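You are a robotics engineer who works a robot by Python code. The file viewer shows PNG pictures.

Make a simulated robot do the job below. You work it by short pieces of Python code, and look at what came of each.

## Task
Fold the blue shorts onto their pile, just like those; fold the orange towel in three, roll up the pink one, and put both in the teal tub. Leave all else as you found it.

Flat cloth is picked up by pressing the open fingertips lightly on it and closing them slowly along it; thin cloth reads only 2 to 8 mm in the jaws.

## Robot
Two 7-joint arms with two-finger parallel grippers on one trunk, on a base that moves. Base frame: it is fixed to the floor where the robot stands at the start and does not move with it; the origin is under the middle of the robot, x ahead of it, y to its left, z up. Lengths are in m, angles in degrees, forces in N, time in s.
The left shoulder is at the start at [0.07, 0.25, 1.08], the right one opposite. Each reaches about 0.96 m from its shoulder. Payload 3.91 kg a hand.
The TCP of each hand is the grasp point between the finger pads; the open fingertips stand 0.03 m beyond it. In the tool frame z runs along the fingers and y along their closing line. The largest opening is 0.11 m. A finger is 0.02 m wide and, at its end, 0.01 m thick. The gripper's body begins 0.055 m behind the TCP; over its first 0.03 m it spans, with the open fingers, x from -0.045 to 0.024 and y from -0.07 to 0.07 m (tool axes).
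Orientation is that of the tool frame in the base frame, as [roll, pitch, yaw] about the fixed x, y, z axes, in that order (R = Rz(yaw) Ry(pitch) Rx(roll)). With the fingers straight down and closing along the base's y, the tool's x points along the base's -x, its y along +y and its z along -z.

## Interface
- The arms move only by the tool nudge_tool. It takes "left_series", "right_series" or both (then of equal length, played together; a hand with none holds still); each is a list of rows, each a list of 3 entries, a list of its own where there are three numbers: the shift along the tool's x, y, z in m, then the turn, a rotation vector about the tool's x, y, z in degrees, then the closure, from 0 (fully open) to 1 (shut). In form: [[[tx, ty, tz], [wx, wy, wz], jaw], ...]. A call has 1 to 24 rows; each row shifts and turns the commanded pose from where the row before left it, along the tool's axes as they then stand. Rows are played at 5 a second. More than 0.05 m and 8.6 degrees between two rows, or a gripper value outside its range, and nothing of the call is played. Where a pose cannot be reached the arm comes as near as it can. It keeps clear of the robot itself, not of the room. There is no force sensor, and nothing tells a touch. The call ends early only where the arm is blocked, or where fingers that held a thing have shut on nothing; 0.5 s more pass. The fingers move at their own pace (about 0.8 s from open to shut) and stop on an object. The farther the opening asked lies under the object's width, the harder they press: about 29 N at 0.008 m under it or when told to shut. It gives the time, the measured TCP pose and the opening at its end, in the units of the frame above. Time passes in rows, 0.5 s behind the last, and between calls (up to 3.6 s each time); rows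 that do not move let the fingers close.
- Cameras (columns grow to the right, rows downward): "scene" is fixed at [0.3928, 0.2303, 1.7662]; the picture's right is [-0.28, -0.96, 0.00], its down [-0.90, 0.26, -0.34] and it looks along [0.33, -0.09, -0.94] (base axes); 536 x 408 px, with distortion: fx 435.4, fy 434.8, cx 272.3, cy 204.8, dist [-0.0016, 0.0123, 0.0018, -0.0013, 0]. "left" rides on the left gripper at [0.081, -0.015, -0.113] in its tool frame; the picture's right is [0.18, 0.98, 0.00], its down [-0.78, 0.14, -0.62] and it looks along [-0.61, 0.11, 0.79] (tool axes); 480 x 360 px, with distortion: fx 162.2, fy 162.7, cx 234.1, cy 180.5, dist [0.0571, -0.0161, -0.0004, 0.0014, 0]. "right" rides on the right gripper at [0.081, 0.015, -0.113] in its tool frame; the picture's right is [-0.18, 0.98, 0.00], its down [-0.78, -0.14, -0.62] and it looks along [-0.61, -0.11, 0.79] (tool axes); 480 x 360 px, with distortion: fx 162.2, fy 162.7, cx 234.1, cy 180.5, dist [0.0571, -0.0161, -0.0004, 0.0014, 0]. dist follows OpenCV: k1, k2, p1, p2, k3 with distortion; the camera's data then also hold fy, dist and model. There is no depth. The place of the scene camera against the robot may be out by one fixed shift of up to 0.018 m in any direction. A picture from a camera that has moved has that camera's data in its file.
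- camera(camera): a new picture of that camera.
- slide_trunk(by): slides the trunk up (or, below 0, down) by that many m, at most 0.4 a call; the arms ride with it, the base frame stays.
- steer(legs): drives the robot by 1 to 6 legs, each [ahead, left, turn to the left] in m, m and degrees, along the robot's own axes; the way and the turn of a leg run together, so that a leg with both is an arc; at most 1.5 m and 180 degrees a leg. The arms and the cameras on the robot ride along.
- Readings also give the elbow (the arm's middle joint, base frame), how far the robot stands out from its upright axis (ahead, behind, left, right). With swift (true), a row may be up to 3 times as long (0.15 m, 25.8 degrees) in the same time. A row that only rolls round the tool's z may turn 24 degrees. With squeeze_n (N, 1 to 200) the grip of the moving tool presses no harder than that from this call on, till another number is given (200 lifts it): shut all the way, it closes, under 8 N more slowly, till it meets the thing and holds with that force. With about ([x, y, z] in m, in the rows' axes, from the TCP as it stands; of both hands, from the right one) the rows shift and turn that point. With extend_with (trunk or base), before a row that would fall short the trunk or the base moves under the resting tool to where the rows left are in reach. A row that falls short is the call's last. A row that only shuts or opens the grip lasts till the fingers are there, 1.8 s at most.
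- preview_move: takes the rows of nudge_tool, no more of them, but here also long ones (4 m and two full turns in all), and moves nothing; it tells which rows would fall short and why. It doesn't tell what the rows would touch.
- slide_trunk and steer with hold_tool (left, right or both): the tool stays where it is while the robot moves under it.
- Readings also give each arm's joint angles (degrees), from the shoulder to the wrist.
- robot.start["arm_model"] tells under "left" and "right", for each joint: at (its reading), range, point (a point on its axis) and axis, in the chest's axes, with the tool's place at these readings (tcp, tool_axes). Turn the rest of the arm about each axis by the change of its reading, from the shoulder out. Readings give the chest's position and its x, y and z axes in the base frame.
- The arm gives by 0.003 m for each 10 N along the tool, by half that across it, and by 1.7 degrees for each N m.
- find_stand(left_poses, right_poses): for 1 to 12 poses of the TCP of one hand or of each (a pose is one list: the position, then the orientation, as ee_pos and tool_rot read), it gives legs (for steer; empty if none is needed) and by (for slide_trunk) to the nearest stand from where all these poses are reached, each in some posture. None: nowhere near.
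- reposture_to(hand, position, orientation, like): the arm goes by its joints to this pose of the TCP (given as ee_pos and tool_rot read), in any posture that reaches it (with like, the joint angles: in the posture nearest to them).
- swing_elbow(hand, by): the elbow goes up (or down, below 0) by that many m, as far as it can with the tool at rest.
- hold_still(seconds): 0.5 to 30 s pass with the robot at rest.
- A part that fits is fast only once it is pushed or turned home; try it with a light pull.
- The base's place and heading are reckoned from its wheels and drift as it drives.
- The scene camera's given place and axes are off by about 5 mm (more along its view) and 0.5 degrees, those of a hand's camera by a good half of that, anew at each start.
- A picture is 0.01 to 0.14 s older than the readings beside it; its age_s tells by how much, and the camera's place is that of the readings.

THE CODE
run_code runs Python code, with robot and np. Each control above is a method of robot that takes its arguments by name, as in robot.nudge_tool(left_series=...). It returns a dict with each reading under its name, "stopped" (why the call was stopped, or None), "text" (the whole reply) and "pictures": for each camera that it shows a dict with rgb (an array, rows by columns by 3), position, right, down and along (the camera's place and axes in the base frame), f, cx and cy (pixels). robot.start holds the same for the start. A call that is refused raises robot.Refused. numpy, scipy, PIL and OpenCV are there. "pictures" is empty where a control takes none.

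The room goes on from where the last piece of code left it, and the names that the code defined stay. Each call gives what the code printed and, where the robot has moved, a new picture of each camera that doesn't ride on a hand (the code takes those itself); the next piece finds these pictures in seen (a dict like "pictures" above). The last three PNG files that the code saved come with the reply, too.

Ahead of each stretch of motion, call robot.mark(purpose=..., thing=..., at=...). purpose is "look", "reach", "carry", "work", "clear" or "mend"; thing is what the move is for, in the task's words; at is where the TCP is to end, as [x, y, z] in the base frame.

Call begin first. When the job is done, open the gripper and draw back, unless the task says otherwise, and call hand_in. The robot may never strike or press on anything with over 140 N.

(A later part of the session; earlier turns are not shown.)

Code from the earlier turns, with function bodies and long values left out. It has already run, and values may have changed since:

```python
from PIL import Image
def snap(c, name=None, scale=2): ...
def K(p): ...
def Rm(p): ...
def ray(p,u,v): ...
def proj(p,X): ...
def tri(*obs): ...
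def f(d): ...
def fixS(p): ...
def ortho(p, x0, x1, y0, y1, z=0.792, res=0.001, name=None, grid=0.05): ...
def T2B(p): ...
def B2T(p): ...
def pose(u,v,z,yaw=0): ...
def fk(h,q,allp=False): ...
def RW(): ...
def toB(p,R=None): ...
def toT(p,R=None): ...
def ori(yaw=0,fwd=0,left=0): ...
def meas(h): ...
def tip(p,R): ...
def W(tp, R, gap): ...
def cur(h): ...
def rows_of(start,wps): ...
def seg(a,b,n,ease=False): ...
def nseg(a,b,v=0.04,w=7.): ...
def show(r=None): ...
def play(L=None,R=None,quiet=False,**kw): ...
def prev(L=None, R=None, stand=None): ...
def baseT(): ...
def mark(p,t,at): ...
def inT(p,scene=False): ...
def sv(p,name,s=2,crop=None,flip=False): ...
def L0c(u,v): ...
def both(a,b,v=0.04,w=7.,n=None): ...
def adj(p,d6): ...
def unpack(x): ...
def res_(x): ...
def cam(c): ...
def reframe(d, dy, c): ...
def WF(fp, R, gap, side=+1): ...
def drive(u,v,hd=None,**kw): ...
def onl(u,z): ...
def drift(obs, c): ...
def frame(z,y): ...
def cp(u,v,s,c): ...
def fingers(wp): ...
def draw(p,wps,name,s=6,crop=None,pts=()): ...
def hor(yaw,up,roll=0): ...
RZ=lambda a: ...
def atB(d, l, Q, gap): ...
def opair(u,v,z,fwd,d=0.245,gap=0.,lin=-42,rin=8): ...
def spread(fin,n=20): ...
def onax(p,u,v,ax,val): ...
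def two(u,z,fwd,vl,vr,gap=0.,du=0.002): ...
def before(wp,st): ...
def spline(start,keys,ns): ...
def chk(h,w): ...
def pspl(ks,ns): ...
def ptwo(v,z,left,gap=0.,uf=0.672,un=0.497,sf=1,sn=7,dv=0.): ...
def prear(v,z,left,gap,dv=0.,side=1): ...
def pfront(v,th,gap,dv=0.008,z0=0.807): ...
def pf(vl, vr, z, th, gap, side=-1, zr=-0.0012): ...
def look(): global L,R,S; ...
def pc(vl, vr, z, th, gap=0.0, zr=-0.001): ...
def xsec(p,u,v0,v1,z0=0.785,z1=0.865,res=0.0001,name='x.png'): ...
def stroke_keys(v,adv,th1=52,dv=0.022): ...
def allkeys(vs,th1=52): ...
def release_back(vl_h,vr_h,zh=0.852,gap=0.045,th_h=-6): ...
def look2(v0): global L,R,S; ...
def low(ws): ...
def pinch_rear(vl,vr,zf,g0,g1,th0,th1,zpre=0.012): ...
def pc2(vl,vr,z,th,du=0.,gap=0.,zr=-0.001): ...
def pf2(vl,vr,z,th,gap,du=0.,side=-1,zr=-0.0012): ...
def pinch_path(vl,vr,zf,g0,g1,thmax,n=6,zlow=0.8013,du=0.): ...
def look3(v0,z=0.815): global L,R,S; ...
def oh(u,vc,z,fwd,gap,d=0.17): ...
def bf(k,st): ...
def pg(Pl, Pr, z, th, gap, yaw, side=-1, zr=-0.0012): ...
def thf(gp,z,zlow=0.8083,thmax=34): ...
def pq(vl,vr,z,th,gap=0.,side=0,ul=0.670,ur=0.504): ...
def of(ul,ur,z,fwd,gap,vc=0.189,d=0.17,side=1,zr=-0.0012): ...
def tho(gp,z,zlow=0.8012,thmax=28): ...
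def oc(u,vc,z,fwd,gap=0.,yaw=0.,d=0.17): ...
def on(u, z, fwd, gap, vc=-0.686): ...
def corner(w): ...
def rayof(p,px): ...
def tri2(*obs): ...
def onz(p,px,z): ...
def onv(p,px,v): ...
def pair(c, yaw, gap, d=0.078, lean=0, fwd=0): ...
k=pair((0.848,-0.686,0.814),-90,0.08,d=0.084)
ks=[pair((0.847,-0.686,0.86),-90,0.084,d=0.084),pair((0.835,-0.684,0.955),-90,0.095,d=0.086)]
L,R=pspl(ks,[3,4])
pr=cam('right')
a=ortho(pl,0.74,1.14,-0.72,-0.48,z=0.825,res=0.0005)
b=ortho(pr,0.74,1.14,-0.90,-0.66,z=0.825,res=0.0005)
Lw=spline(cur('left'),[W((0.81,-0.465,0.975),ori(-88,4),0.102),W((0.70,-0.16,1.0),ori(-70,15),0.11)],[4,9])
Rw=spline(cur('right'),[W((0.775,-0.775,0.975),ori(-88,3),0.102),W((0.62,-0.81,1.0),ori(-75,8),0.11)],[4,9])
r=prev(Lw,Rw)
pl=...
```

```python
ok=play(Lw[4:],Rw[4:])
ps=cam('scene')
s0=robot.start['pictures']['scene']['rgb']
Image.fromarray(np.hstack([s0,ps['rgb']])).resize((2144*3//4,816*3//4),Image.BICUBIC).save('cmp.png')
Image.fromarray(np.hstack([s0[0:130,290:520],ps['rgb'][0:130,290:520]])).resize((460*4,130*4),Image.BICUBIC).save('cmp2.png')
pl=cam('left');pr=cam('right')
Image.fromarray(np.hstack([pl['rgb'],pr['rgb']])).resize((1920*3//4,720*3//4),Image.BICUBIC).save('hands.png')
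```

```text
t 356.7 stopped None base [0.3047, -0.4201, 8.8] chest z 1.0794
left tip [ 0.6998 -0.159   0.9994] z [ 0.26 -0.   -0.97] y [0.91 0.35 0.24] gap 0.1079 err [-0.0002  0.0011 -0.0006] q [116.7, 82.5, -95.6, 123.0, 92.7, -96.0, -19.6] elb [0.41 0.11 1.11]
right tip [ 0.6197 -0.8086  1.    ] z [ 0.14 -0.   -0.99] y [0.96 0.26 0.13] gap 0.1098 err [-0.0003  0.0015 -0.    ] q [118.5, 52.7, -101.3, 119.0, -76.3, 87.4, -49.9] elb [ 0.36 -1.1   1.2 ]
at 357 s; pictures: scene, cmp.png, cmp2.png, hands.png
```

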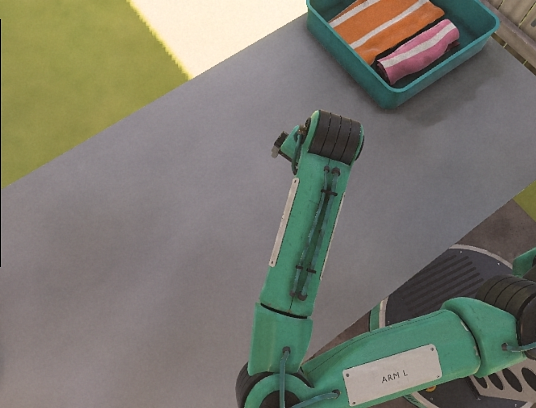

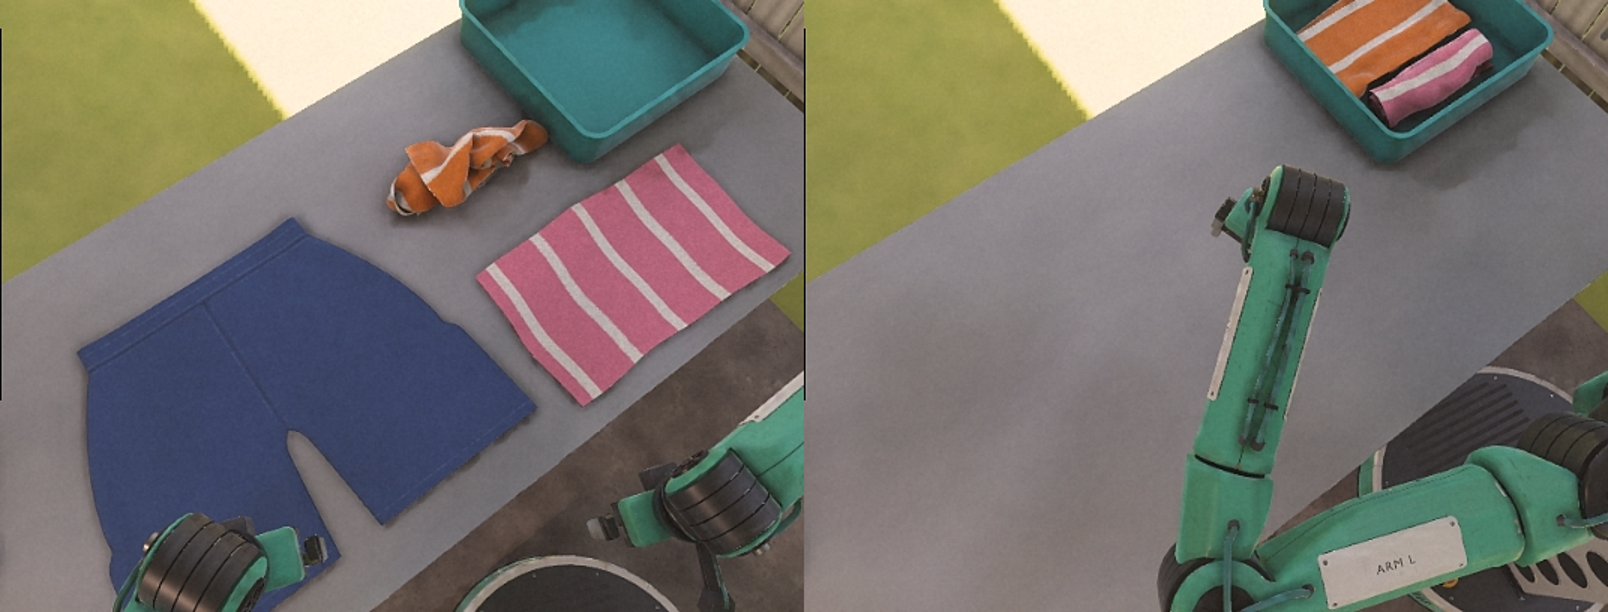

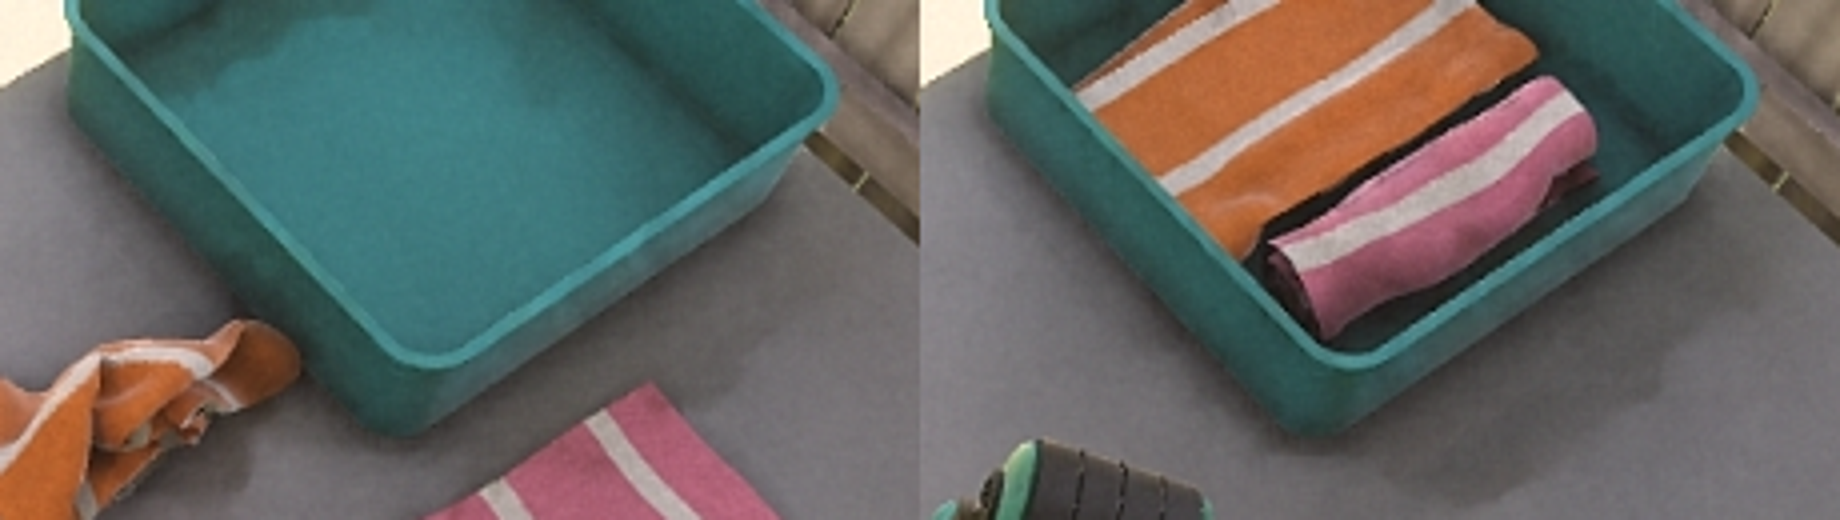

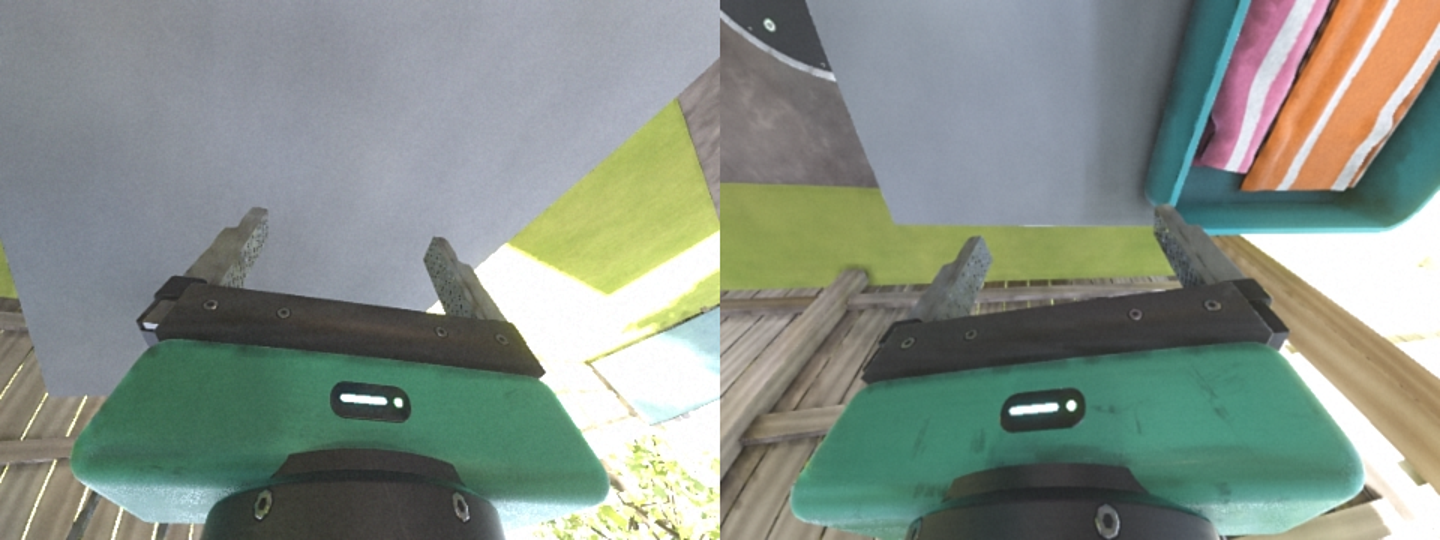

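Request:
hand_in()

```text
Handed in.
```

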